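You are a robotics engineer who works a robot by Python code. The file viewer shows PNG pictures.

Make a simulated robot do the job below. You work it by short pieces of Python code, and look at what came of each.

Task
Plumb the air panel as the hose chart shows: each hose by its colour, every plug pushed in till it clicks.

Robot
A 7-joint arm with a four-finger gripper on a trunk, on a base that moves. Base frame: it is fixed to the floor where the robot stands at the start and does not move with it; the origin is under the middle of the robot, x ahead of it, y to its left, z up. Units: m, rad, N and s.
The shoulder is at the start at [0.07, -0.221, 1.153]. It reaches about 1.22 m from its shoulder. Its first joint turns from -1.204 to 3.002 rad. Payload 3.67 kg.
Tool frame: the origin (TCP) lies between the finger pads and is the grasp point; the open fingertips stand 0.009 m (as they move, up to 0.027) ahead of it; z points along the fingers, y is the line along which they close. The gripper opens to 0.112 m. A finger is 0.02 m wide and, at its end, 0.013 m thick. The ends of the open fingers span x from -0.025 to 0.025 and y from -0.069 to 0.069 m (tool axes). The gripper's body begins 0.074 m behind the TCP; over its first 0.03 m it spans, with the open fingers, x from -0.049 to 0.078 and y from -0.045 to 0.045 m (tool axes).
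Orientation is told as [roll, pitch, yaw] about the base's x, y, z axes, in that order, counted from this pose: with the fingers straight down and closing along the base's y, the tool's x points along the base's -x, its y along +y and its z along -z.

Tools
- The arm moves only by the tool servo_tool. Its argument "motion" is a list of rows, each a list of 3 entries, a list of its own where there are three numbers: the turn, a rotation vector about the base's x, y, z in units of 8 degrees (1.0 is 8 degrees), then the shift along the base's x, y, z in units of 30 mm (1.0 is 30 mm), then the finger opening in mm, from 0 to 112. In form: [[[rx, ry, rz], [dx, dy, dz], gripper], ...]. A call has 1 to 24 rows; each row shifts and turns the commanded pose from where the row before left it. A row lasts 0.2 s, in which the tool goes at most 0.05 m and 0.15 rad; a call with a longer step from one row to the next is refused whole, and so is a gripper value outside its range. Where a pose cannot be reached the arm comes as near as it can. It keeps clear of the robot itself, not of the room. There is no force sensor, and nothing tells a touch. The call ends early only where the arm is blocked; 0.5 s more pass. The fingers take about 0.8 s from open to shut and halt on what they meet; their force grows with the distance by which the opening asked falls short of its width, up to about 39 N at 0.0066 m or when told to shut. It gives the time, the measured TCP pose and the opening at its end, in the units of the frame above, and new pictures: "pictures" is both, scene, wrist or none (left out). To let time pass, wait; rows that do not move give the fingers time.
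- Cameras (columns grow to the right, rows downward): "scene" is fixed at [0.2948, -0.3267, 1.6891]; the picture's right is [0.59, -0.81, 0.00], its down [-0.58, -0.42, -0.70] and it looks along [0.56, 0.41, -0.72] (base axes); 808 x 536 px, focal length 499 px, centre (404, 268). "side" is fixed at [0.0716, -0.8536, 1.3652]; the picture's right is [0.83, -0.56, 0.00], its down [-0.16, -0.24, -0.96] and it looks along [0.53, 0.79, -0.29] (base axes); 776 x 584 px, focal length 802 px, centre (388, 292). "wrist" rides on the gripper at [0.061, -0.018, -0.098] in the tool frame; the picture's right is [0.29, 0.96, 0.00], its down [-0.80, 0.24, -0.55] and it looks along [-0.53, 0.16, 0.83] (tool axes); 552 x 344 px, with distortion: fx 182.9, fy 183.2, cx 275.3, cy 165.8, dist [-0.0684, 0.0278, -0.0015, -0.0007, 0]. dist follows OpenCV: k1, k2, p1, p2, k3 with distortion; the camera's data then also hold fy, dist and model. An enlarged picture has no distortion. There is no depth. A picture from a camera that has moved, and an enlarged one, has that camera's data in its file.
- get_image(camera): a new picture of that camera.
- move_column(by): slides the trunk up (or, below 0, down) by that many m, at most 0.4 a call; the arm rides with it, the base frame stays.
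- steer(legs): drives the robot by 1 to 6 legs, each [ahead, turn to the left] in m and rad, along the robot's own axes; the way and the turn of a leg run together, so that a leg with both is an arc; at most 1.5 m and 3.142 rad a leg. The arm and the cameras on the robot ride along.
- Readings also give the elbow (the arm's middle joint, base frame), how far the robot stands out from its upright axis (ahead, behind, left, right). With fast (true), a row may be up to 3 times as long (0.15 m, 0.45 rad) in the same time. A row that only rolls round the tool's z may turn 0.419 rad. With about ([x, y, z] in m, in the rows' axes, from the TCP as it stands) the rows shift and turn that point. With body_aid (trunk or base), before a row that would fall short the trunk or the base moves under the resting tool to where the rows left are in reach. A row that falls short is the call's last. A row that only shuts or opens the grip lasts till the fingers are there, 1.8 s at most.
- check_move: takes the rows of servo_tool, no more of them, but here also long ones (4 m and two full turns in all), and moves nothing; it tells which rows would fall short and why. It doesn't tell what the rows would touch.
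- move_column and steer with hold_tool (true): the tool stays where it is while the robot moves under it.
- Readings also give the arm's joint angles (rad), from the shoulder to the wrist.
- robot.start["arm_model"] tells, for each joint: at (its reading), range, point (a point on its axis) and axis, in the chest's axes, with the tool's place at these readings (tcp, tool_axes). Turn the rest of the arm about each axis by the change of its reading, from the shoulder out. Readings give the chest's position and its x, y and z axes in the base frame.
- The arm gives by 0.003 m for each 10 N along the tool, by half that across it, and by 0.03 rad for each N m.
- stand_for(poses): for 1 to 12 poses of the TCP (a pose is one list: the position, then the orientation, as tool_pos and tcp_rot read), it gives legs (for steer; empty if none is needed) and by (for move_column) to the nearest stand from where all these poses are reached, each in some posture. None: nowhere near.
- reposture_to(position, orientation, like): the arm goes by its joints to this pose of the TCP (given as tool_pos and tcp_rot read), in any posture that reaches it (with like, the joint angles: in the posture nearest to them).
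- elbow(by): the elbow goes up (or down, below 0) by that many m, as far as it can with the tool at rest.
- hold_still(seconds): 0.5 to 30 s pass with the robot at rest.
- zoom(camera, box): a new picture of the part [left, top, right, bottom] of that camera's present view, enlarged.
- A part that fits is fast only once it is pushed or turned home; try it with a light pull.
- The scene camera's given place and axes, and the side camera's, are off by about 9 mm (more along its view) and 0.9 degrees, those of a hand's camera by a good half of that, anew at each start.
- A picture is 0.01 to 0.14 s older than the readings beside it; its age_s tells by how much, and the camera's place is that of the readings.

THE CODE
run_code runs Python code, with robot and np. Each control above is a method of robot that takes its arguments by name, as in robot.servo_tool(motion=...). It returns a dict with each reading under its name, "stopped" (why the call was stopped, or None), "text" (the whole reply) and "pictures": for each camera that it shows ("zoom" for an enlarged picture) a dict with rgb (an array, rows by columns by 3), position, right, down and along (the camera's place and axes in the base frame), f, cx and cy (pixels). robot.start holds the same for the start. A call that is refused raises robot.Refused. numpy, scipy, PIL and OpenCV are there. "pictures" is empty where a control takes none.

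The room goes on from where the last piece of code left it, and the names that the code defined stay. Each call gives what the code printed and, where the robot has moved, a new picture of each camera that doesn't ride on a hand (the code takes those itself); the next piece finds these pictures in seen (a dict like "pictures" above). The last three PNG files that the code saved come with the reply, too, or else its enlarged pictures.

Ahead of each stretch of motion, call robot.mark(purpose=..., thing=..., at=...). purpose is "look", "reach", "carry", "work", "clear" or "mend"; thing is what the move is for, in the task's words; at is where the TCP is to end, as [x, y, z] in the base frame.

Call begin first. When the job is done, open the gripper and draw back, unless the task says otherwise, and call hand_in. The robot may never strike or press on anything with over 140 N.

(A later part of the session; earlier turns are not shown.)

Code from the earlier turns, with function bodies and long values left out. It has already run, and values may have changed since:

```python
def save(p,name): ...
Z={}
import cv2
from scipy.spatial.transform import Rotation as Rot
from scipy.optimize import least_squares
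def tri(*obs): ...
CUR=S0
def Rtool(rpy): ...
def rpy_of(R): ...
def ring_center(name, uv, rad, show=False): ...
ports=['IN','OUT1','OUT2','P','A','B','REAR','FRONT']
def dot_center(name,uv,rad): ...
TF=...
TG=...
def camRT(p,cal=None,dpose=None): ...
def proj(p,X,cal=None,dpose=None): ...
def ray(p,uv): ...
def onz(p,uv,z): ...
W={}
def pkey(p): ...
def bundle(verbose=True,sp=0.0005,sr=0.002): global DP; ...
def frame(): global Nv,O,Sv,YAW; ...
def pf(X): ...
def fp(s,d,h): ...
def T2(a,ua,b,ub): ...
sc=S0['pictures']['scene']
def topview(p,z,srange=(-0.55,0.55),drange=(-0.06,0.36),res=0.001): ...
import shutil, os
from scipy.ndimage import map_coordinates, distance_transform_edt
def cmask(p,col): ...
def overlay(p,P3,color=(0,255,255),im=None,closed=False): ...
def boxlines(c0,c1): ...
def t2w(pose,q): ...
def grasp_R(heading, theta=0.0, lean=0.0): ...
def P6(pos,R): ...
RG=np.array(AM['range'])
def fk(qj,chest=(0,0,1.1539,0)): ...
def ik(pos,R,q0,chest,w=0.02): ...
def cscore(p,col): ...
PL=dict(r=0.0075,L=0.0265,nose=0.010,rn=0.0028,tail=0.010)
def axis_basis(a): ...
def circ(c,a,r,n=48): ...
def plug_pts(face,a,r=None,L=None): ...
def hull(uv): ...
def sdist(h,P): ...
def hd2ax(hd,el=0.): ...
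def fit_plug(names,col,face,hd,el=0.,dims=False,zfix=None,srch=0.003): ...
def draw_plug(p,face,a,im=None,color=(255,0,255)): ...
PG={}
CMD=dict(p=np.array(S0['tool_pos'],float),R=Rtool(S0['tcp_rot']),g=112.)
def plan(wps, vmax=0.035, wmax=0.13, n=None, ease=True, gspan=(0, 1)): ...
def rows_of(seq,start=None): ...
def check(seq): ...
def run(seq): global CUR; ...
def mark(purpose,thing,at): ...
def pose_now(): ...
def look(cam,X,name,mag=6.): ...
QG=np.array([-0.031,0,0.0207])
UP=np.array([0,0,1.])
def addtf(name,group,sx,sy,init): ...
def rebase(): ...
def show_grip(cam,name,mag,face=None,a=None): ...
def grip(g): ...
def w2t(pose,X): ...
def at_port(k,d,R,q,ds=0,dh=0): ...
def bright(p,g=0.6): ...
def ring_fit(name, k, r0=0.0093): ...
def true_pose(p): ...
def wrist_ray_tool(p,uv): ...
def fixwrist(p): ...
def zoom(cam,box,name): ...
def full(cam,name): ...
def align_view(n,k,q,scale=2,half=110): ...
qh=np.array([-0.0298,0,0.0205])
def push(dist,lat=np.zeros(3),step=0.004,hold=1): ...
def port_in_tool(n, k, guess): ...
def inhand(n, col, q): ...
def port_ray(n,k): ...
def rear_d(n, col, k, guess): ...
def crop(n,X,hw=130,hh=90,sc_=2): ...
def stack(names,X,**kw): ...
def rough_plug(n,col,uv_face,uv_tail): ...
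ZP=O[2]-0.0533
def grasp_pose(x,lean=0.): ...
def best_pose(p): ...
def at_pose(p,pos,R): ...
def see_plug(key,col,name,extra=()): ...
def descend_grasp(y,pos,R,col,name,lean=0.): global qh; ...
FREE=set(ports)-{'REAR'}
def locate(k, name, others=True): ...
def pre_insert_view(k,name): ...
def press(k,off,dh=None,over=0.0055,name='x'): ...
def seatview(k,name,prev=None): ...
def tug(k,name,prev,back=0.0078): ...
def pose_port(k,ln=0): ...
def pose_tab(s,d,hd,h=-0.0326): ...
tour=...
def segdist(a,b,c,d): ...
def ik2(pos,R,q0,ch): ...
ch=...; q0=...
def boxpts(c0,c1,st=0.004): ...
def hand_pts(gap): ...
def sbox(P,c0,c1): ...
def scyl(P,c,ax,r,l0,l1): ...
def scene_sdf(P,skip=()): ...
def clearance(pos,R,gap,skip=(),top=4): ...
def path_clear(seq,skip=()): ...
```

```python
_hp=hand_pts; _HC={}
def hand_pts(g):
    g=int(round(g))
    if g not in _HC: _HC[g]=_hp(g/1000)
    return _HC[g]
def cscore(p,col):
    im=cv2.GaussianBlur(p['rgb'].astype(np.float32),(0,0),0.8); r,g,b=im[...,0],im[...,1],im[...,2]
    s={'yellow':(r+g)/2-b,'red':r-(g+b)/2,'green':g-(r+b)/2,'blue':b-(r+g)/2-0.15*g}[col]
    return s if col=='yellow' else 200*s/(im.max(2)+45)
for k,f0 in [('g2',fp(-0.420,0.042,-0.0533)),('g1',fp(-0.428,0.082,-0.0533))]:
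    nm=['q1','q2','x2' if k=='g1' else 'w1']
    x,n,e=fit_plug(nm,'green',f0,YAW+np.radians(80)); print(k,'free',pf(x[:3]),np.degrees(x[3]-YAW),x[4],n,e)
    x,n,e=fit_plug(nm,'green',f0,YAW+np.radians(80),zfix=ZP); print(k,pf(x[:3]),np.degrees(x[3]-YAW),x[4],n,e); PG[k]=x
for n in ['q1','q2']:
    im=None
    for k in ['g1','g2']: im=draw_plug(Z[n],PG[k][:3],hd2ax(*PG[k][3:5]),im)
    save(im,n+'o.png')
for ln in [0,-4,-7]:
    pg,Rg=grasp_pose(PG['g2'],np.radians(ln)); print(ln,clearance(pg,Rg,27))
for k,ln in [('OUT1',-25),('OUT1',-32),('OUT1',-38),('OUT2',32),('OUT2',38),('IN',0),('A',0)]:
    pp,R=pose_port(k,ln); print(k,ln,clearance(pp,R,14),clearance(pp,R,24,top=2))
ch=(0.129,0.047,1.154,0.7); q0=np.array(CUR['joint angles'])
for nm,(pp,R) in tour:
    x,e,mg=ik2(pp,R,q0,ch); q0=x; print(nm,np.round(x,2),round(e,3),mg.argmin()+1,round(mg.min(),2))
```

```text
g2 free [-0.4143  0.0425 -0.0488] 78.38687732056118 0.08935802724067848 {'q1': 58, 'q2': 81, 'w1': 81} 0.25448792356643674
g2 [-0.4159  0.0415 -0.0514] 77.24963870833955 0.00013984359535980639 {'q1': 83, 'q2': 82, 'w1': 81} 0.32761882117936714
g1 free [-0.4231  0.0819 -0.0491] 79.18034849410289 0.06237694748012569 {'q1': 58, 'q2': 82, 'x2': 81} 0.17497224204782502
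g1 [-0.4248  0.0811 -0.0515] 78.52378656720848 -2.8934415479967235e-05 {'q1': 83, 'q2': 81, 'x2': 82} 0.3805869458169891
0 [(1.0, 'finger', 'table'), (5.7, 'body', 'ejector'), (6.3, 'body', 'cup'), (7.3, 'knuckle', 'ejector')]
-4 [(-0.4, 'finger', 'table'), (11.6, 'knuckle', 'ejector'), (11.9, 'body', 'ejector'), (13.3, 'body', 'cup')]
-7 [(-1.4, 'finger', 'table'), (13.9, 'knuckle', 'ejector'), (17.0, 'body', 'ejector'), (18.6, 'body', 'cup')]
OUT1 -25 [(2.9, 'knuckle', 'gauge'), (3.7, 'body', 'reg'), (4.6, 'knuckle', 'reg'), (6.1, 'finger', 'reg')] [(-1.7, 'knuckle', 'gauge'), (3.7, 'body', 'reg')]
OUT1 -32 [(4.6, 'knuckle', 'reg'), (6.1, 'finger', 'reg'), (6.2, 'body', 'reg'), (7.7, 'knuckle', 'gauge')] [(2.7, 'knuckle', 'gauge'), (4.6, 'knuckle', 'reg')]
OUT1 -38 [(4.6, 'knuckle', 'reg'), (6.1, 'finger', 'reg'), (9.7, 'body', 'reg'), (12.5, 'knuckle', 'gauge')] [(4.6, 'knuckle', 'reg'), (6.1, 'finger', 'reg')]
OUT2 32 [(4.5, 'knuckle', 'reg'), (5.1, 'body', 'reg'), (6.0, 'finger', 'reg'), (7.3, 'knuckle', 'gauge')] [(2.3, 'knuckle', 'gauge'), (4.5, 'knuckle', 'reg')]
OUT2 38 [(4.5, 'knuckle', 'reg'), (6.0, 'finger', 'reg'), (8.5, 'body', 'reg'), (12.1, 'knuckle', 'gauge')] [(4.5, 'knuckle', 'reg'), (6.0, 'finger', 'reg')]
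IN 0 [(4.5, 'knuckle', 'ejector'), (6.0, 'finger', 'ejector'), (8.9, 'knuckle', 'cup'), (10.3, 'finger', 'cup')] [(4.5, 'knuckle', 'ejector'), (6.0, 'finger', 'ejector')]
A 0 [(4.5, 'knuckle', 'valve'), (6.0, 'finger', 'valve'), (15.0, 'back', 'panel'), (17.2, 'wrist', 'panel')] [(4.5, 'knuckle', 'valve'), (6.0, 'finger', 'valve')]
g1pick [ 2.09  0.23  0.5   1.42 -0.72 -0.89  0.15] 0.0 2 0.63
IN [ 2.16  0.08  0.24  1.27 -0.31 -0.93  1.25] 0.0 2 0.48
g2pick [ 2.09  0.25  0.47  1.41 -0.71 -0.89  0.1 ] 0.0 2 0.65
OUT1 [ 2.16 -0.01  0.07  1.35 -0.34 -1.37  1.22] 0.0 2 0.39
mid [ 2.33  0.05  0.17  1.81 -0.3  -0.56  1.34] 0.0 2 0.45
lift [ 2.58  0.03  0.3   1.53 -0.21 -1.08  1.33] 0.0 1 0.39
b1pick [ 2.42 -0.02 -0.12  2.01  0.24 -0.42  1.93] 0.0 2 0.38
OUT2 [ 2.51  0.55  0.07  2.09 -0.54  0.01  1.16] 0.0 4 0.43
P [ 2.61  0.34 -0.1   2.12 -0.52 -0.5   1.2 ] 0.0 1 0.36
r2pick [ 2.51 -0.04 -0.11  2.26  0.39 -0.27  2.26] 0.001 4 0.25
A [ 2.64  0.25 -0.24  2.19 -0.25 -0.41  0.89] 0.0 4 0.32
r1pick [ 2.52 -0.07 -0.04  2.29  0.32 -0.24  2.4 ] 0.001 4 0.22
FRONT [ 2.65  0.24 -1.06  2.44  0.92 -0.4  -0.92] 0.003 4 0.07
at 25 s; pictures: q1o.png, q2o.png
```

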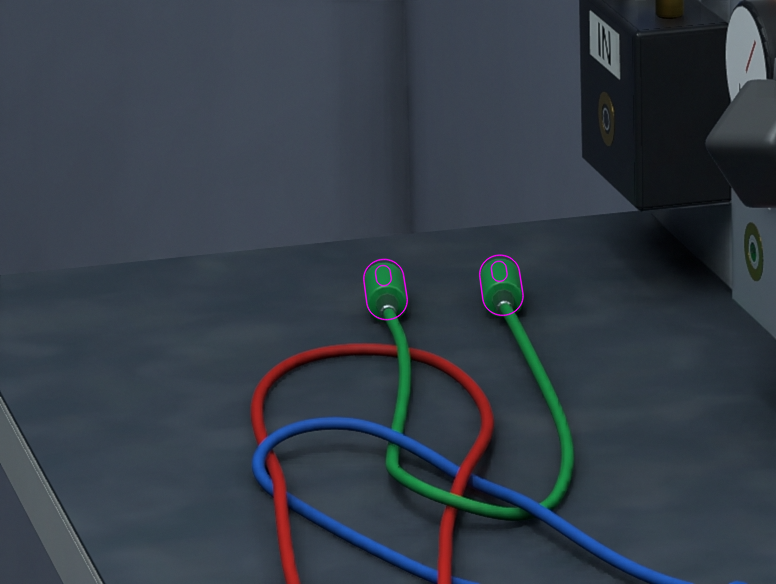

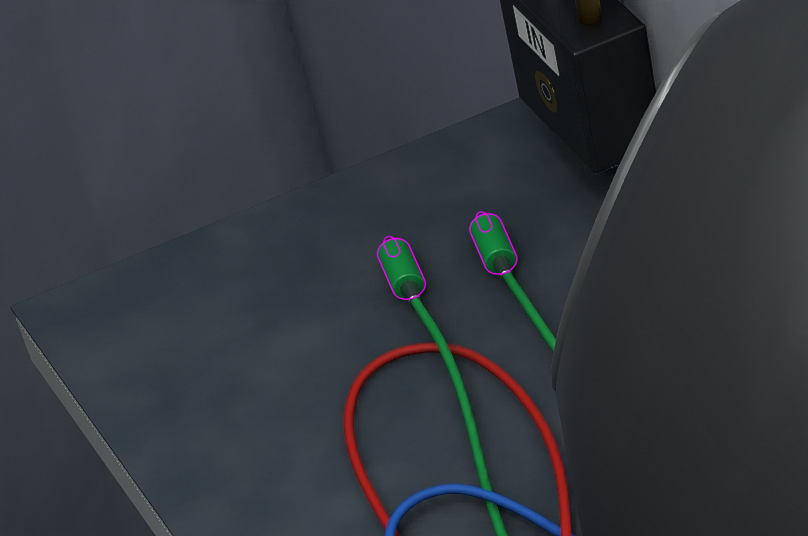

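```python
for k,col,f0,hd,nm in [('g2','green',fp(-0.418,0.042,-0.0533),79,['q1','q2']),('g1','green',fp(-0.427,0.082,-0.0533),79,['q1','q2']),('b1','blue',fp(-0.072,0.051,-0.0533),-69,['s4','c4']),('b2','blue',fp(-0.057,0.088,-0.0533),-69,['s4','c4']),('r2','red',fp(-0.039,0.151,-0.0533),-100,['s4','c4']),('r1','red',fp(-0.046,0.19,-0.0533),-100,['s4','c4'])]:
    x,n,e=fit_plug(nm,col,f0,YAW+np.radians(hd),dims=True); print(k,pf(x[:3]),round(np.degrees(x[3]-YAW),1),x[4:],n,round(e,3)); PG[k]=x
def cropov(n,keys,X,hw=110,hh=70,sc_=4):
    p=Z[n]; c=proj(p,X); im=crop(n,X,hw,hh,sc_); pp=dict(p); pp.update(rgb=im,f=p['f']*sc_,cx=(p['cx']-c[0]+hw)*sc_+.5,cy=(p['cy']-c[1]+hh)*sc_+.5)
    for k in keys:
        x=PG[k]; h=hull(proj(pp,plug_pts(x[:3],hd2ax(*x[3:5]),x[5],x[6]))); cv2.polylines(im,[np.round((h-.5)*16).astype(np.int32)],True,(255,0,255),1,cv2.LINE_AA,4)
    return im
X=(PG['g1'][:3]+PG['g2'][:3])/2+0.013*Sv
save(np.vstack([cropov('q1',['g1','g2'],X),cropov('q2',['g1','g2'],X)]),'al.png')
```

```text
g2 [-0.4185  0.0409 -0.0534] 77.4 [-0.0137  0.0071  0.0269] {'q1': 84, 'q2': 82} 0.079
g1 [-0.4271  0.0806 -0.0532] 78.6 [-0.      0.0071  0.0266] {'q1': 84, 'q2': 81} 0.073
b1 [-0.072   0.0501 -0.053 ] -69.0 [0.0025 0.0071 0.0265] {'s4': 83, 'c4': 85} 0.145
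b2 [-0.0573  0.0874 -0.0529] -69.6 [0.0078 0.0071 0.0265] {'s4': 83, 'c4': 84} 0.14
r2 [-0.0392  0.151  -0.0531] -100.8 [0.023  0.0072 0.0267] {'s4': 84, 'c4': 85} 0.093
r1 [-0.0466  0.1903 -0.0531] -100.9 [0.0218 0.0071 0.0268] {'s4': 85, 'c4': 86} 0.097
at 25 s; pictures: al.png
```

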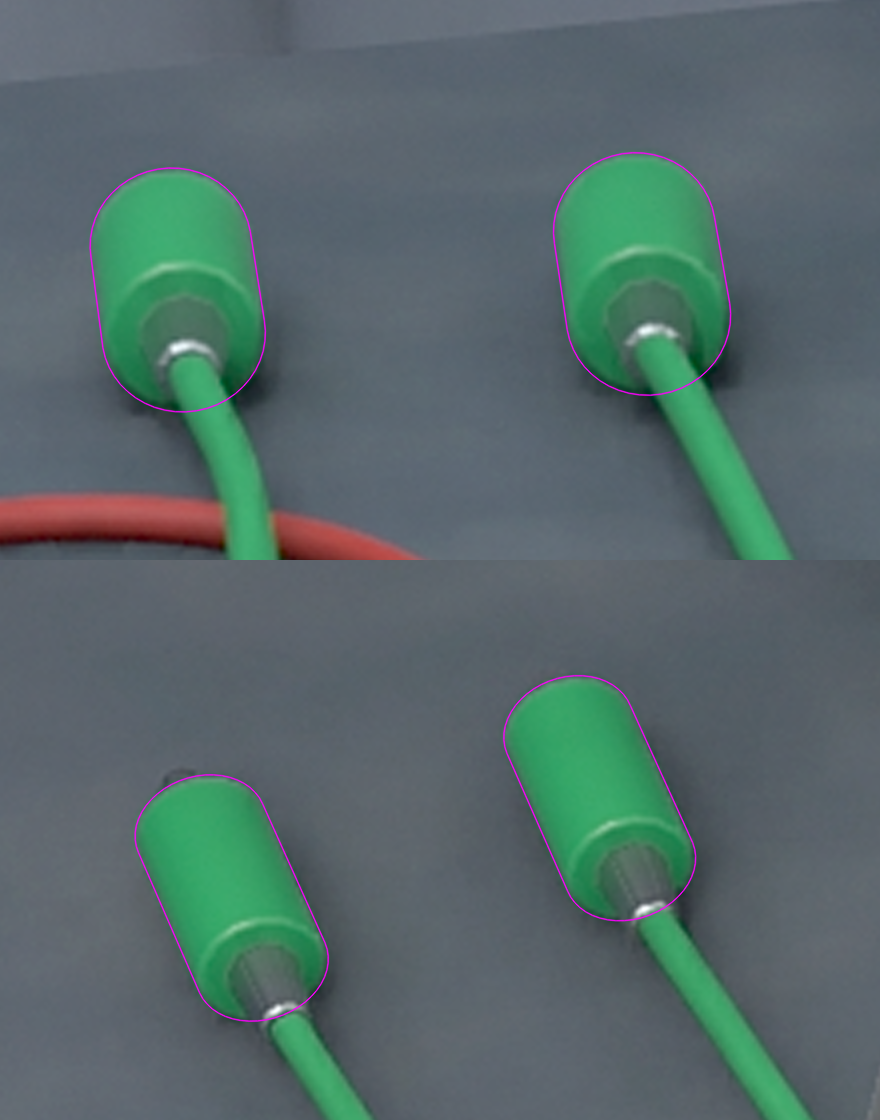

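```python
tour2=[t for t in tour if t[0] in('g2pick','OUT1','IN','lift','OUT2','r1pick','A','FRONT')]
for L,psi in [(0.06,0.7),(0.10,0.65),(0.12,0.55),(0.03,0.85),(0.15,0.45)]:
    ch=(L*np.sin(psi)/psi,L*(1-np.cos(psi))/psi,1.154,psi); q0=np.array(CUR['joint angles']); out=[]
    for nm,(pp,R) in tour2:
        x,e,mg=ik2(pp,R,q0,ch); q0=x; out.append('%s e%.2f j%d m%.2f q4=%.2f'%(nm,e,mg.argmin()+1,mg.min(),x[3]))
    print(L,psi,' | '.join(out))
```

```text
0.06 0.7 IN e0.00 j2 m0.52 q4=0.96 | g2pick e0.00 j2 m0.65 q4=1.14 | OUT1 e0.00 j2 m0.45 q4=1.06 | lift e0.00 j2 m0.49 q4=1.31 | OUT2 e0.00 j1 m0.55 q4=1.89 | A e0.00 j1 m0.38 q4=2.01 | r1pick e0.00 j2 m0.35 q4=2.12 | FRONT e0.00 j4 m0.21 q4=2.30
0.1 0.65 IN e0.00 j2 m0.46 q4=1.08 | g2pick e0.00 j2 m0.61 q4=1.24 | OUT1 e0.00 j2 m0.38 q4=1.17 | lift e0.00 j2 m0.43 q4=1.39 | OUT2 e0.00 j1 m0.54 q4=1.97 | A e0.00 j1 m0.37 q4=2.08 | r1pick e0.00 j4 m0.33 q4=2.18 | FRONT e0.00 j4 m0.14 q4=2.37
0.12 0.55 IN e0.00 j2 m0.35 q4=1.04 | g2pick e0.00 j2 m0.49 q4=1.21 | OUT1 e0.00 j2 m0.35 q4=1.14 | lift e0.00 j2 m0.42 q4=1.36 | OUT2 e0.00 j4 m0.55 q4=1.96 | A e0.00 j1 m0.41 q4=2.08 | r1pick e0.00 j2 m0.28 q4=2.17 | FRONT e0.00 j4 m0.12 q4=2.39
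0.03 0.85 IN e0.00 j2 m0.68 q4=0.99 | g2pick e0.00 j2 m0.82 q4=1.17 | OUT1 e0.00 j6 m0.50 q4=1.09 | lift e0.00 j1 m0.49 q4=1.34 | OUT2 e0.00 j1 m0.43 q4=1.89 | A e0.00 j1 m0.34 q4=2.00 | r1pick e0.00 j2 m0.38 q4=2.13 | FRONT e0.00 j4 m0.25 q4=2.26
0.15 0.45 IN e0.00 j2 m0.34 q4=1.04 | g2pick e0.00 j2 m0.46 q4=1.21 | OUT1 e0.00 j2 m0.35 q4=1.14 | lift e0.00 j2 m0.43 q4=1.35 | OUT2 e0.00 j4 m0.54 q4=1.97 | A e0.00 j4 m0.42 q4=2.09 | r1pick e0.00 j2 m0.19 q4=2.17 | FRONT e0.00 j4 m0.08 q4=2.43
at 25 s; pictures: none, as the robot has not moved
```

```python
p0=CMD['p'].copy(); p1=p0+0.075*UP-0.035*Nv
mark('clear','yellow hose plug in valve B',p1); grip(27.)
seq=plan([(p0+0.03*UP-0.008*Nv,None,None),(p1,None,None)],vmax=0.03); path_clear(seq,['B']); run(seq)
pg,Rg=grasp_pose(PG['g2'])
mark('reach','green hose plug',pg)
CUR=robot.steer(legs=[[0.07,0.7]]); print(CUR['text']); rebase()
```

```text
rows 1 t 26.2 pos [0.7948, 0.0596, 0.9297] err(s,d,h) mm [ 2.3 -0.1 -0.3] rot err [-0.0018 -0.0026 -0.0069] gap 0.0264 q [2.246, -0.073, 0.485, 1.517, -0.457, -0.826, 0.995]
least clearance [((10.4, 'knuckle', 'valve'), 0), ((17.8, 'knuckle', 'valve'), 1), ((30.2, 'finger', 'valve'), 2)]
rows 5 t 27.6 pos [0.7613, 0.0723, 1.0052] err(s,d,h) mm [-0.1  0.6  0.2] rot err [-0.0018 -0.0026 -0.0069] gap 0.0264 q [2.374, -0.058, 0.534, 1.588, -0.424, -0.887, 1.018]
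t: 30.1
tool_pos: [0.6039, 0.5665, 1.004]
tcp_rot: [-0.002, 0.003, 0.396]
finger_gap: 0.0264
joint angles: [2.372, -0.056, 0.534, 1.587, -0.422, -0.89, 1.009]
elbow: [0.5245, 0.1829, 1.5032]
trunk travel left (down, up): [-0.601, 0.239]
robot x, y, heading: [0.066, 0.0214, 0.697]
stands out: [0.831, 0.28, 0.3, 0.3]
chest position: [0.0659, 0.0242, 1.1531]
chest axes: [[0.7674, 0.6412, -0.0004], [-0.6412, 0.7674, -0.0001], [0.0002, 0.0004, 1.0]]
at 30 s; pictures: scene, side
```

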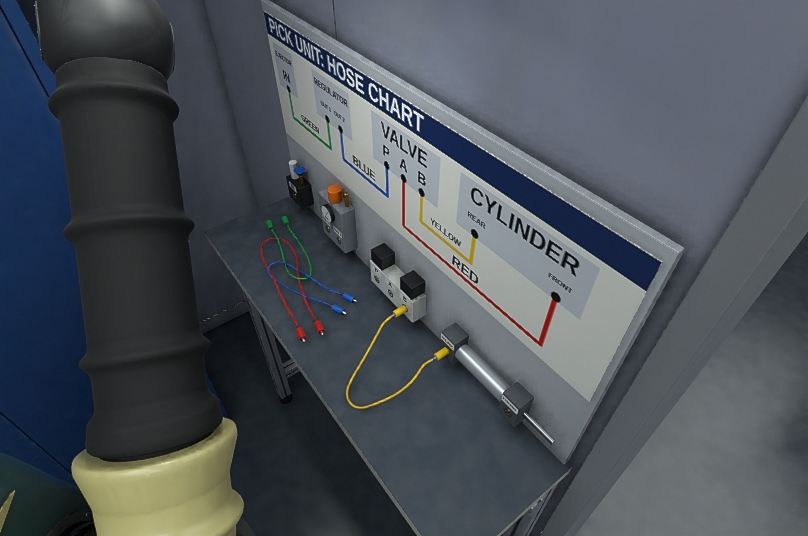

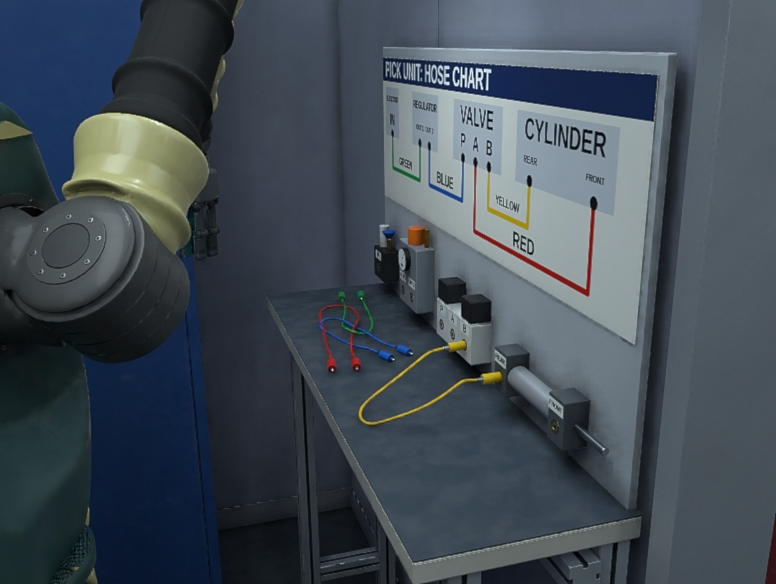

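```python
def grasp_pose(x,lean=0.):
    R=grasp_R(x[3],0,lean); return np.r_[x[:2],ZP]-R@(QG+[0,0,0.018*abs(np.sin(lean))]),R
LN=np.radians(-3); pg,Rg=grasp_pose(PG['g2'],LN); print(clearance(pg,Rg,24))
pre=pg-0.032*Rg[:,2]
seq=plan([(pre+0.045*UP-0.05*Nv,grasp_R(PG['g2'][3]-0.08,0,LN),24),(pre,Rg,24)],vmax=0.035)
check(seq); path_clear(seq); mark('reach','green hose plug',pg); run(seq)
y,pos,R=see_plug('g2','green','p5')
```

```text
[(1.1, 'finger', 'table'), (10.5, 'body', 'ejector'), (11.3, 'body', 'cup'), (11.4, 'knuckle', 'ejector')]
check: every row is in reach
least clearance [((13.0, 'body', 'cup'), 11), ((19.5, 'knuckle', 'ejector'), 10), ((35.2, 'knuckle', 'ejector'), 9)]
rows 12 t 33.7 pos [0.9084, 0.486, 0.9123] err(s,d,h) mm [-0.2  0.   2.8] rot err [-0.0012 -0.0001 -0.0004] gap 0.0236 q [2.04, 0.229, 0.492, 1.183, -0.702, -1.033, 0.08]
wrist sees plug at [-0.4175  0.0423 -0.0533] 77.66472252948259 was [-0.4185  0.0409 -0.0534] 77.44015654620858 {'_w': 77} 0.234
at 34 s; pictures: scene, side, p5.png
```

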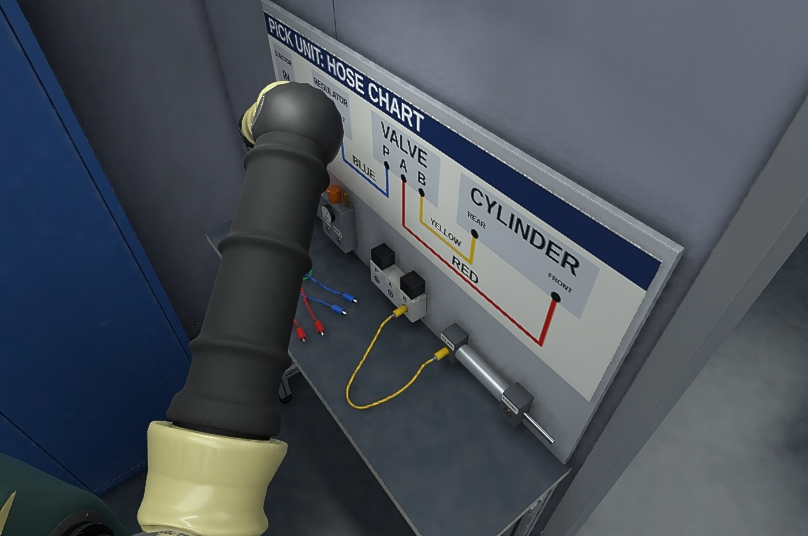

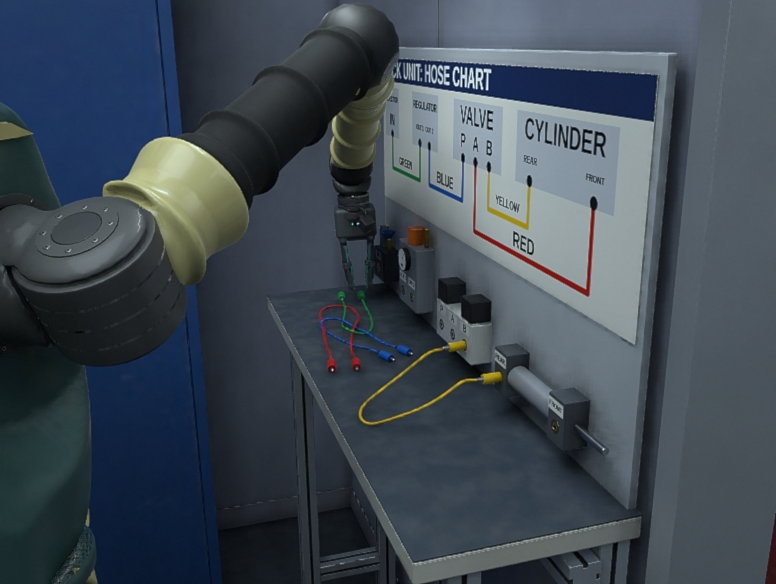

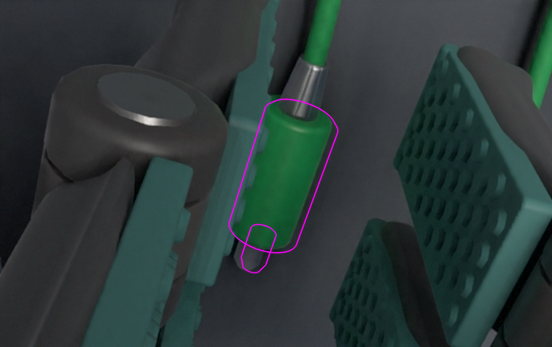

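```python
def cscore(p,col):
    im=cv2.GaussianBlur(p['rgb'].astype(np.float32),(0,0),0.8); r,g,b=im[...,0],im[...,1],im[...,2]
    s={'yellow':(r+g)/2-b,'red':r-(g+b)/2,'green':1.3*(g-0.15*r-0.85*b),'blue':b-(r+g)/2-0.15*g}[col]
    return s if col=='yellow' else 1.6*s*np.sqrt(100/(cv2.GaussianBlur(im.max(2),(0,0),6)+20))
def tealmask(p):
    h=cv2.cvtColor(cv2.GaussianBlur(np.ascontiguousarray(p['rgb']).astype(np.uint8),(0,0),1.0),cv2.COLOR_RGB2HSV).astype(int); return (h[...,0]>76)&(h[...,0]<98)&(h[...,1]>70)
def fit_plug(names,col,face,hd,el=0.,dims=False,zfix=None,srch=0.003):
    x=np.r_[face,hd,el,PL['r'],PL['L']]; SC={n:cscore(Z[n],col) for n in names}; TM={n:tealmask(Z[n]).astype(float) for n in names}
    if zfix is not None: x[2]=zfix
    free=[0,1,3]+([] if zfix is not None else [2,4])+([5,6] if dims else [])
    for it in range(5):
        E={}
        for n in names:
            p=Z[n]; a=hd2ax(x[3],x[4]); h=hull(proj(p,plug_pts(x[:3],a,x[5],x[6])))
            pxm=p['f']/np.linalg.norm(x[:3]-p['position']); w=max(3,(srch if it<2 else 0.0015)*pxm)
            hh=np.r_[h,h[:1]]; cs=np.r_[0,np.cumsum(np.linalg.norm(np.diff(hh,axis=0),axis=1))]; t=np.linspace(0,cs[-1],90,endpoint=False)
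            P=np.stack([np.interp(t,cs,hh[:,0]),np.interp(t,cs,hh[:,1])],1); T=np.roll(P,-1,0)-np.roll(P,1,0); N=np.stack([T[:,1],-T[:,0]],1); N/=np.linalg.norm(N,axis=1)[:,None]
            if ((h.mean(0)-P)*N).sum(1).mean()>0: N=-N
            ks=np.arange(-w,w,0.25); Q=P[:,None]+ks[None,:,None]*N[:,None]-.5
            V=map_coordinates(SC[n],[Q[...,1],Q[...,0]],order=1,mode='nearest'); G=-np.gradient(V,axis=1); j=G.argmax(1)
            ok=(V.max(1)-V[:,-1]>25)&(j>0)&(j<len(ks)-1)&(V[:,-1]<0.45*V.max(1))
            Ep=P+ks[j][:,None]*N
            if p['cam']=='wrist':
                o=Ep+4*N-.5; ok&=~((map_coordinates(TM[n],[o[:,1],o[:,0]],order=0,mode='nearest')>0.5)&(N[:,0]<0.2))
            E[n]=(Ep[ok],pxm)
        x0=x.copy()
        def f(z):
            y=x0.copy(); y[free]=z; a=hd2ax(y[3],y[4]); r=[sdist(hull(proj(Z[n],plug_pts(y[:3],a,y[5],y[6]))),E[n][0])/E[n][1]/0.0002 for n in names if len(E[n][0])]
            r.append((y[5:]-[PL['r'],PL['L']])/0.003); r.append([(y[4]-el)/0.2,(y[3]-hd)/0.3]); return np.concatenate(r)
        st=np.array([5e-5]*3+[2e-3]*2+[2e-5]*2)[free]
        s=least_squares(f,x[free],loss='cauchy' if it>1 else 'soft_l1',x_scale=st*20,jac=lambda z:np.stack([(f(z+d)-f(z-d))/(2*d.sum()) for d in np.diag(st)],1)); x[free]=s.x
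    return x,{n:len(E[n][0]) for n in names},np.median(np.abs(s.fun))*0.2
PL['r']=0.0069
y,pos,R=see_plug('g2','green','p5')
look('side',t2w(pose_now(),[0,0,-0.045]),'e1',6)
for k in ['IN','OUT1','OUT2']:
    look('wrist',W[k],'e'+k,5); print(k,ring_fit('e'+k,k,0.0096))
    if k!='IN': os.remove('e'+k+'.png')
for k in ['LED','K26p','K26m']:
    g,sx,sy=TF[k]; print(k,proj(Z['e1'],t2w(pose_now(),TG[g]*[sx,sy,1])))
```

```text
wrist sees plug at [-0.4167  0.0412 -0.0533] 77.41754985043447 was [-0.4185  0.0409 -0.0534] 77.44015654620858 {'_w': 46} 0.043
IN (array([281.1049, 175.7418]), array([-0.0003, -0.0005]), np.float64(0.0103919626931692), 48)
code25:7: RuntimeWarning: invalid value encountered in divide
  s=((sub[...,0]+sub[...,1])/2-sub[...,2]); s=s/(np.median(sub.mean(2))+5); lum=sub.mean(2)/np.median(sub.mean(2))
OUT1 (array([  663.155 , -1355.1294]), array([0., 0.]), np.float64(0.0096), 0)
OUT2 (array([  -49.4756, -6107.846 ]), array([0., 0.]), np.float64(0.0096), 0)
LED [358.5138 130.4774]
K26p [319.7242 383.6817]
K26m [475.9078 370.5872]
at 34 s; pictures: p5.png, e1.png, eIN.png
```

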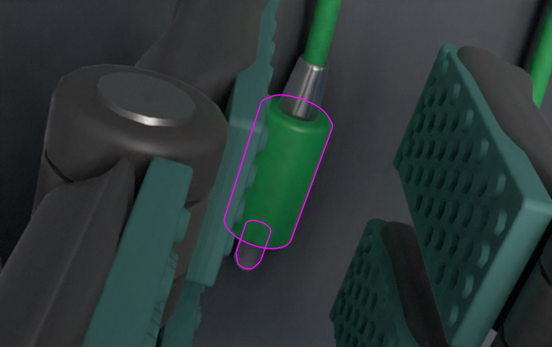

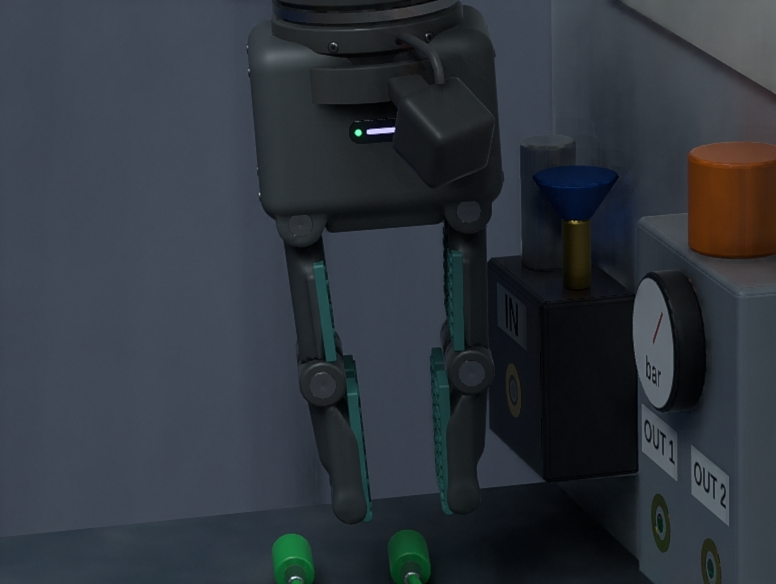

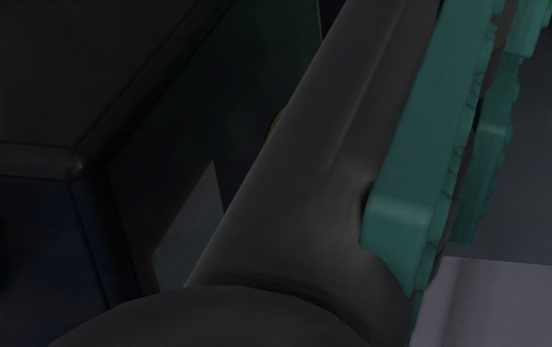

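```python
def descend_grasp(y,pos,R,col,name,lean=0.):
    global qh
    pg,Rg=grasp_pose(y,lean); CMD['p']=pos.copy(); CMD['R']=R.copy(); z=Rg[:,2]
    run(plan([(pg+0.55*((pos-pg)@z)*z,Rg,None),(pg,Rg,None)],vmax=0.014))
    grip(6.)
    p=look('wrist',t2w(pose_now(),[-0.02,0,0.02]),name,5); pos,R=best_pose(p); zq=(ZP-pos[2]+0.031*R[2,0])/R[2,2]
    q,yw,nn,e=inhand(name,col,np.array([-0.031,0,zq])); print('in hand',q,yw,nn,round(e,3)); qh=np.array([q[0],0,q[2]])
    save(draw_plug(dict(p,rgb=bright(p,0.75)),t2w(p['pose'],q),-Rtool(p['pose'][1])[:,0]),name+'.png')
print(pos)
descend_grasp(y,pos,R,'green','p6',LN)
look('side',t2w(pose_now(),[0,0,0.0]),'e2',6)
```

```text
[0.9087 0.4864 0.911 ]
rows 5 t 35.0 pos [0.9076, 0.4813, 0.8776] err(s,d,h) mm [2.4 0.7 0.1] rot err [-0.0012 -0.0001 -0.0001] gap 0.0236 q [2.004, 0.236, 0.494, 1.19, -0.728, -0.997, 0.096]
rows 1 t 35.8 pos [0.9078, 0.4818, 0.8779] err(s,d,h) mm [1.9 0.6 0.4] rot err [-0.0012 -0.0001 -0.0001] gap 0.014 q [2.004, 0.236, 0.496, 1.189, -0.726, -0.998, 0.094]
in hand [-0.0318  0.      0.022 ] -0.0012890047498333832 25 0.076
at 36 s; pictures: scene, side, p6.png, e2.png
```

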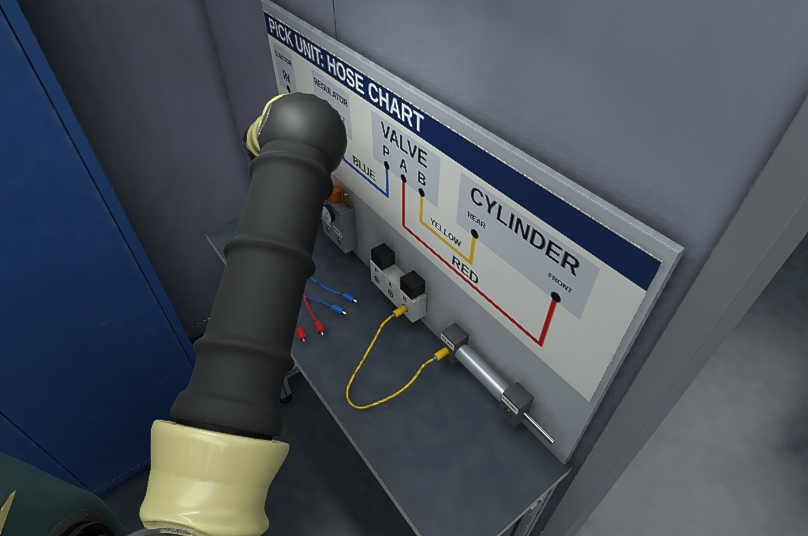

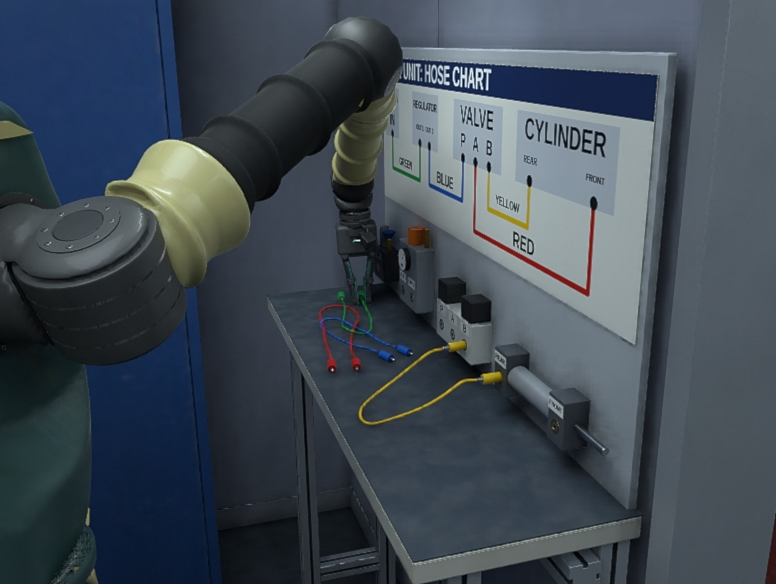

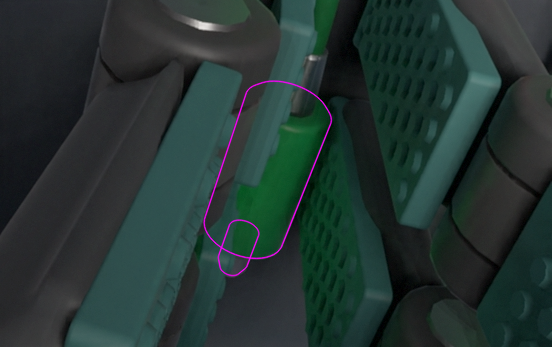

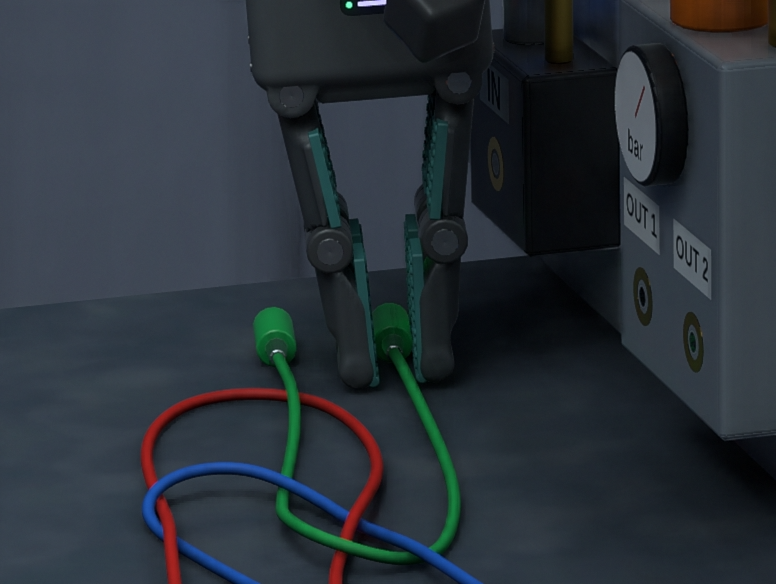

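```python
L1=np.radians(-37); Ri=grasp_R(YAW,0,L1); p0=CMD['p'].copy()
def at_face(s,d,h,R): return fp(s,d,h)-R@qh
Ra=grasp_R(YAW+np.radians(68),0,np.radians(-8)); Rb=grasp_R(YAW+np.radians(32),0,np.radians(-24)); Rc=grasp_R(YAW+np.radians(5),0,np.radians(-35))
seq=plan([(at_face(-0.400,0.044,-0.030,Ra),Ra,None),(at_face(-0.32,0.036,-0.005,Rb),Rb,None),(at_face(-0.262,0.028,0.0,Rc),Rc,None),(at_port('OUT1',0.0145,Ri,qh),Ri,None)],vmax=0.022,wmax=0.12)
check(seq); path_clear(seq); print([clearance(p,R,14,top=1)[0] for p,R,g in seq])
```

```text
check: every row is in reach
least clearance [((11.2, 'finger', 'table'), 0), ((14.8, 'knuckle', 'gauge'), 13), ((19.7, 'knuckle', 'gauge'), 12)]
[(11.2, 'finger', 'table'), (24.2, 'finger', 'table'), (30.3, 'finger', 'table'), (35.2, 'finger', 'table'), (39.2, 'finger', 'table'), (42.2, 'finger', 'table'), (44.3, 'finger', 'table'), (37.9, 'finger', 'reg'), (32.8, 'finger', 'reg'), (32.5, 'finger', 'reg'), (33.0, 'finger', 'reg'), (28.6, 'knuckle', 'gauge'), (19.7, 'knuckle', 'gauge'), (14.8, 'knuckle', 'gauge')]
at 36 s; pictures: scene, side
```

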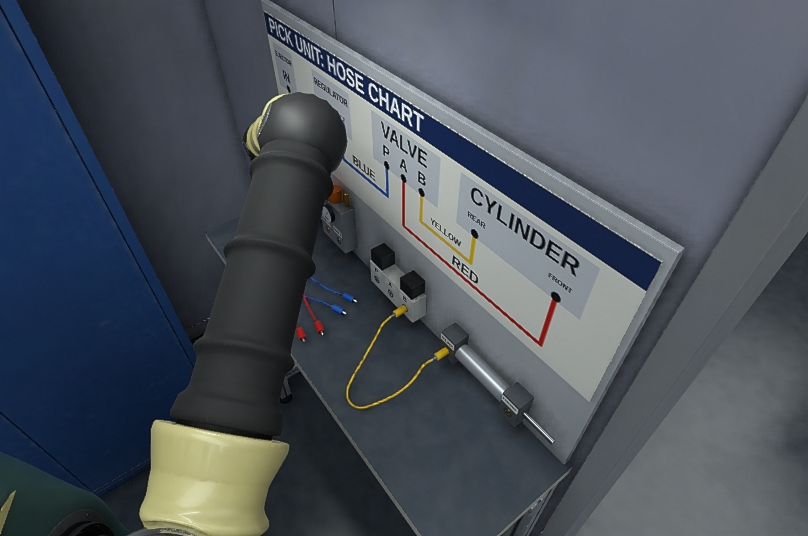

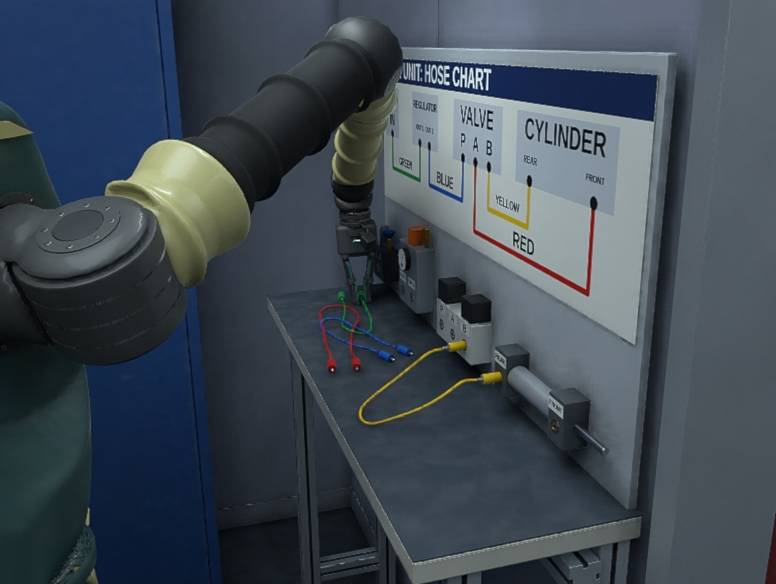

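```python
mark('carry','green hose plug to regulator OUT 1',at_port('OUT1',0,Ri,qh)); run(seq)
pos,R,off=pre_insert_view('OUT1','O1')
look('side',fp(-0.24,0.11,-0.04),'h1',4)
```

```text
rows 14 t 39.2 pos [0.8752, 0.3691, 0.929] err(s,d,h) mm [1.4 1.5 2.2] rot err [ 0.0039 -0.0001  0.0051] gap 0.014 q [2.053, 0.009, 0.105, 1.124, -0.394, -1.527, 1.196]
rings [('OUT1', 56), ('A', 120), ('P', 120)] cost 1.31 shift [-0.2  1.   0.1 -0.3  0.1 -1.3] face offset s,d,h mm [ 0.19 15.55  1.12]
at 39 s; pictures: scene, side, O1s.png, O1al.png, h1.png
```

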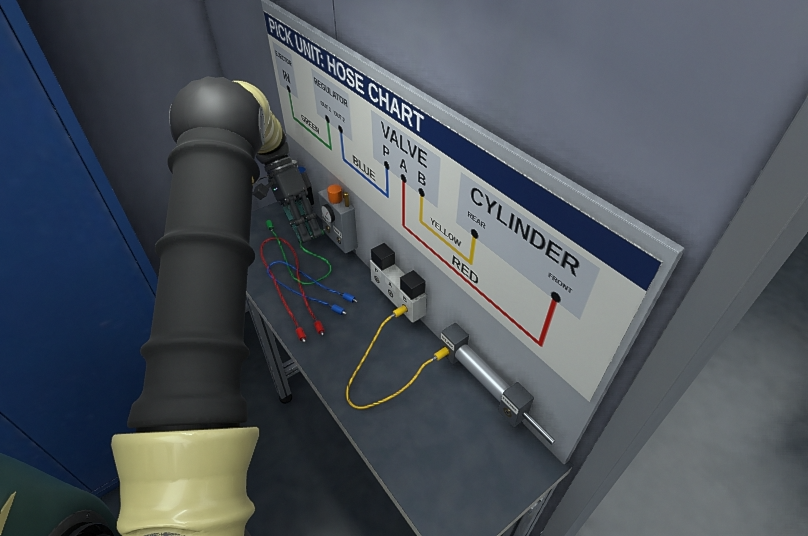

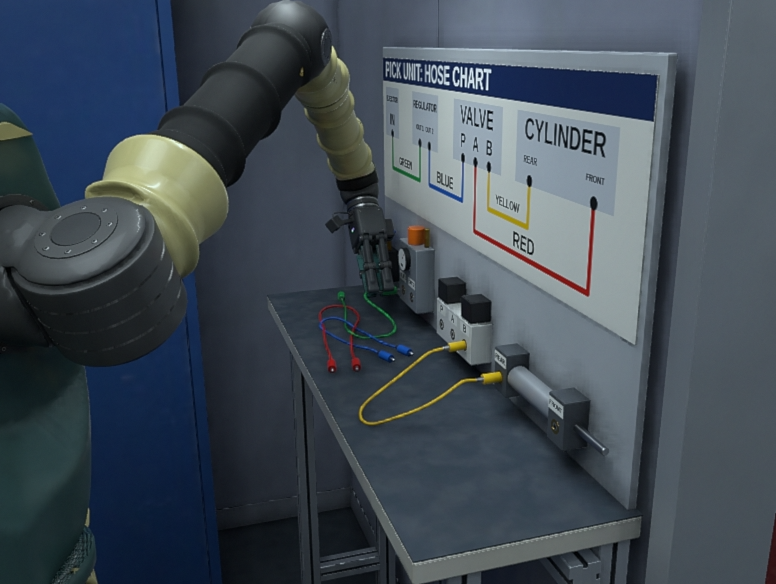

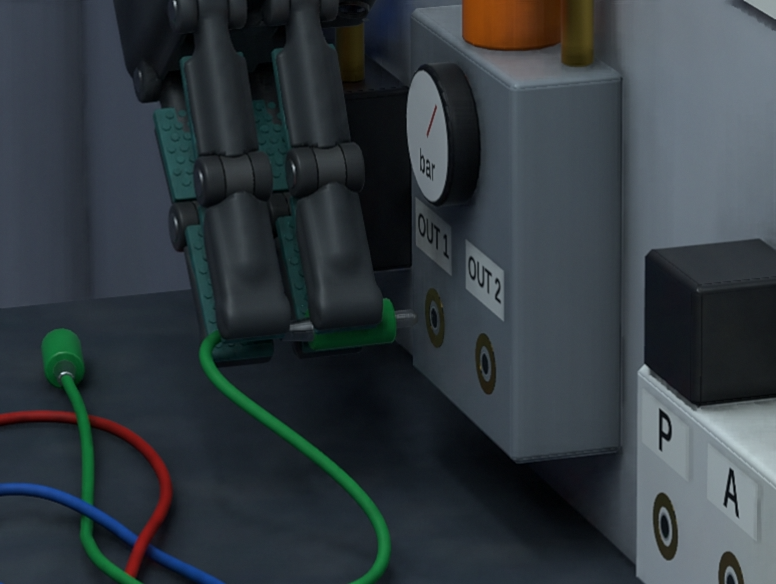

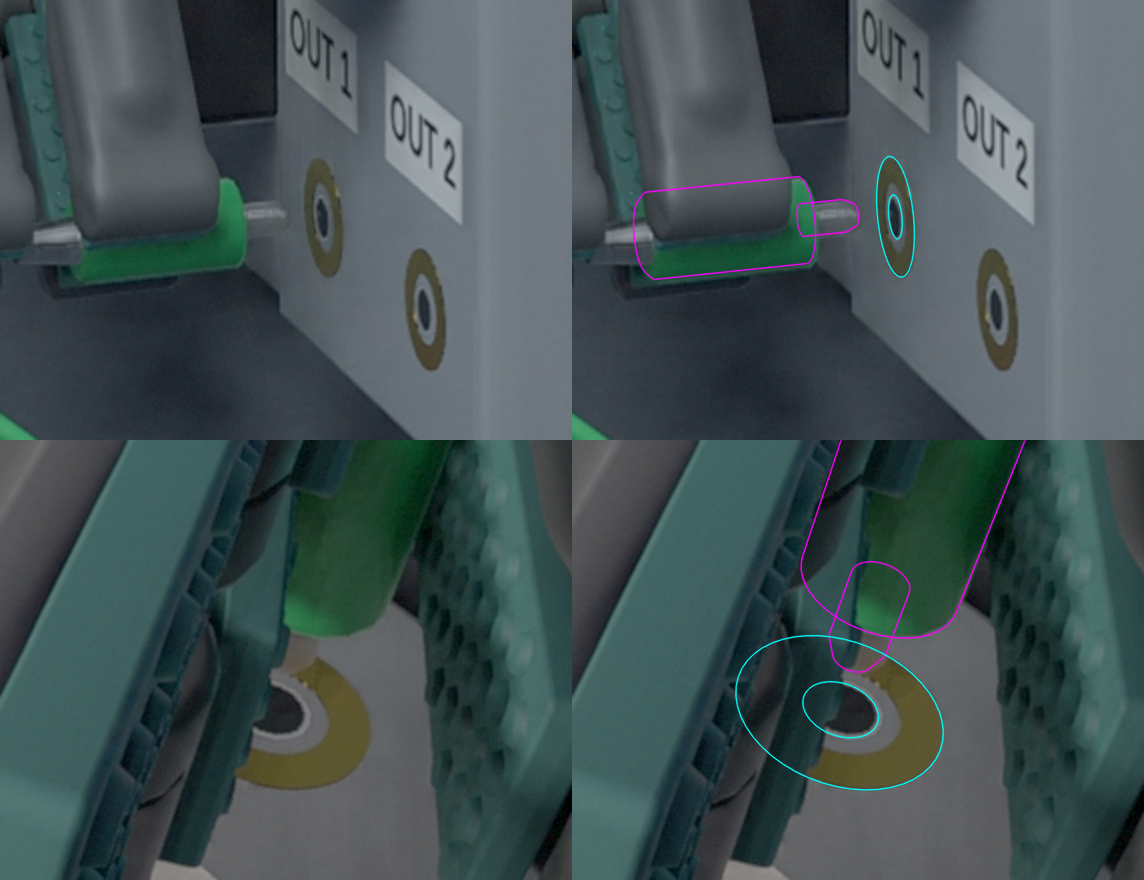

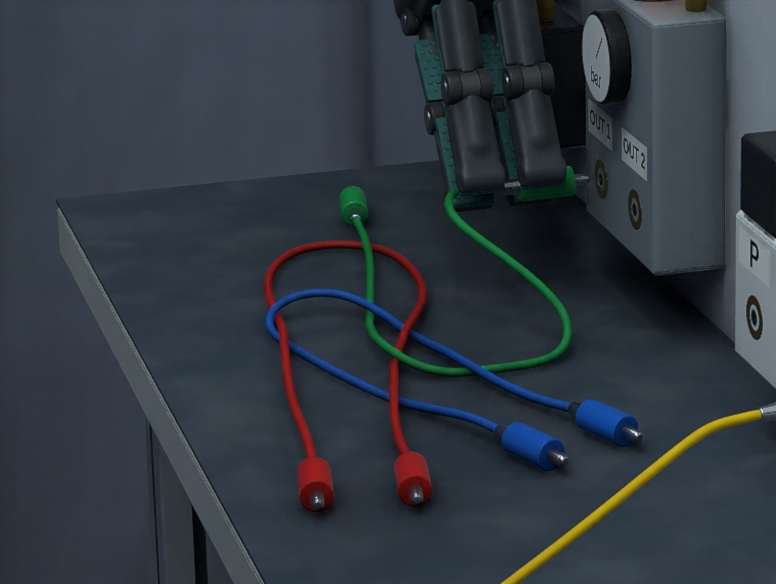

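```python
mark('work','green hose plug into regulator OUT 1',CMD['p']+off[1]*Nv)
press('OUT1',off,dh=0.0008,name='O2')
```

```text
rows 7 t 40.9 pos [0.8904, 0.3645, 0.9272] err(s,d,h) mm [1.5 6.7 1.2] rot err [ 0.0015  0.009  -0.0029] gap 0.014 q [2.028, 0.021, 0.096, 1.073, -0.394, -1.553, 1.175]
at 41 s; pictures: scene, side, O2.png
```

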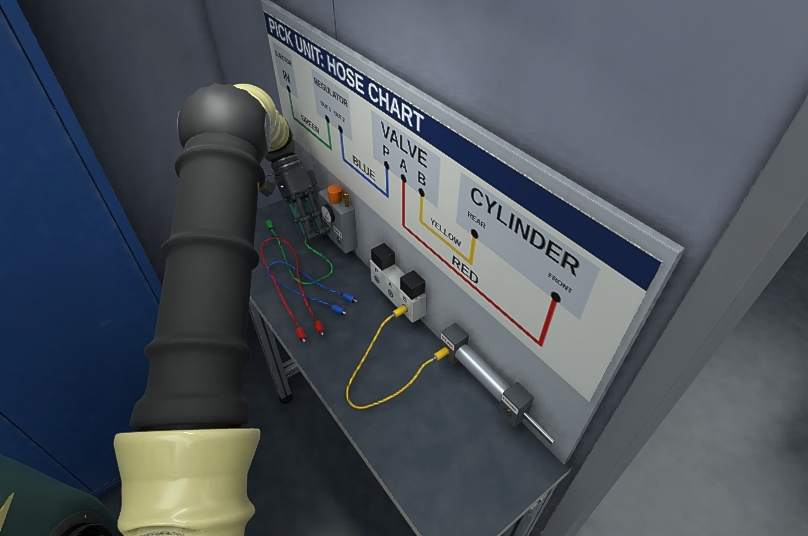

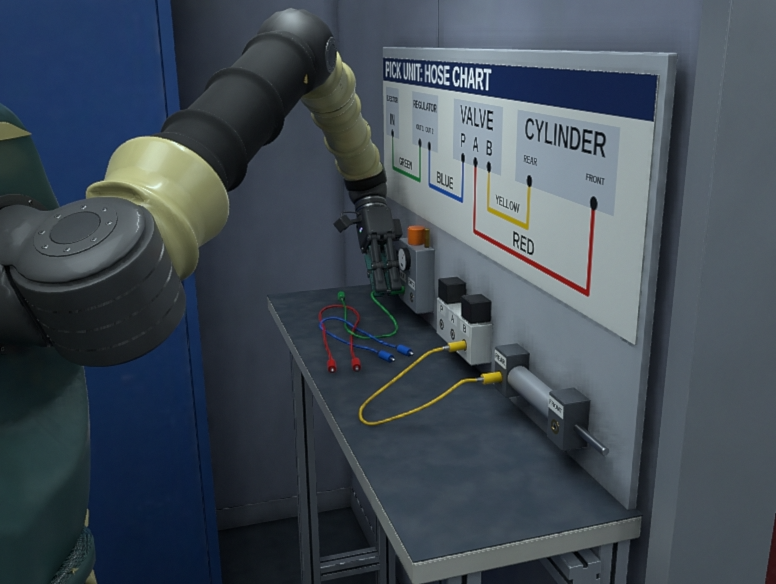

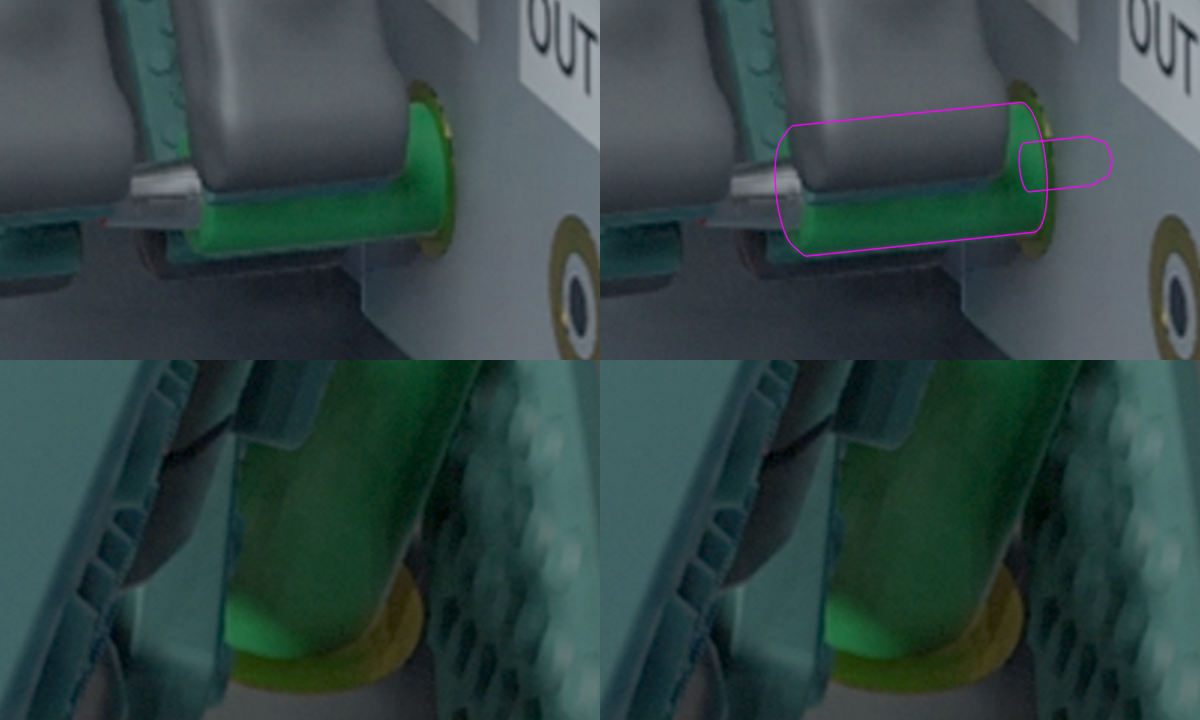

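```python
tug('OUT1','O3','O2')
def refind(key,col,cams=('side','scene'),srch=0.004):
    x=PG[key]; nm=[]
    for c in cams: look(c,x[:3]-0.013*hd2ax(x[3]),'r'+c,6); os.remove('r'+c+'.png'); nm.append('r'+c)
    y,n,e=fit_plug(nm,col,x[:3],x[3],zfix=ZP,srch=srch); print(key,pf(y[:3]),round(np.degrees(y[3]-YAW),1),n,round(e,3)); PG[key]=y
    save(np.hstack([cropov(n_,[key],y[:3]-0.013*hd2ax(y[3]),100,80,3) for n_ in nm]),'rf_'+key+'.png')
refind('g1','green')
```

```text
rows 3 t 41.9 pos [0.89, 0.3642, 0.9269] err(s,d,h) mm [ 1.9 -0.8  0.9] rot err [ 0.0033 -0.002   0.0081] gap 0.014 q [2.037, 0.016, 0.094, 1.091, -0.4, -1.536, 1.176]
g1 [-0.427   0.0809 -0.0533] 78.6 {'rside': 84, 'rscene': 81} 0.073
at 42 s; pictures: scene, side, O3.png, rf_g1.png
```

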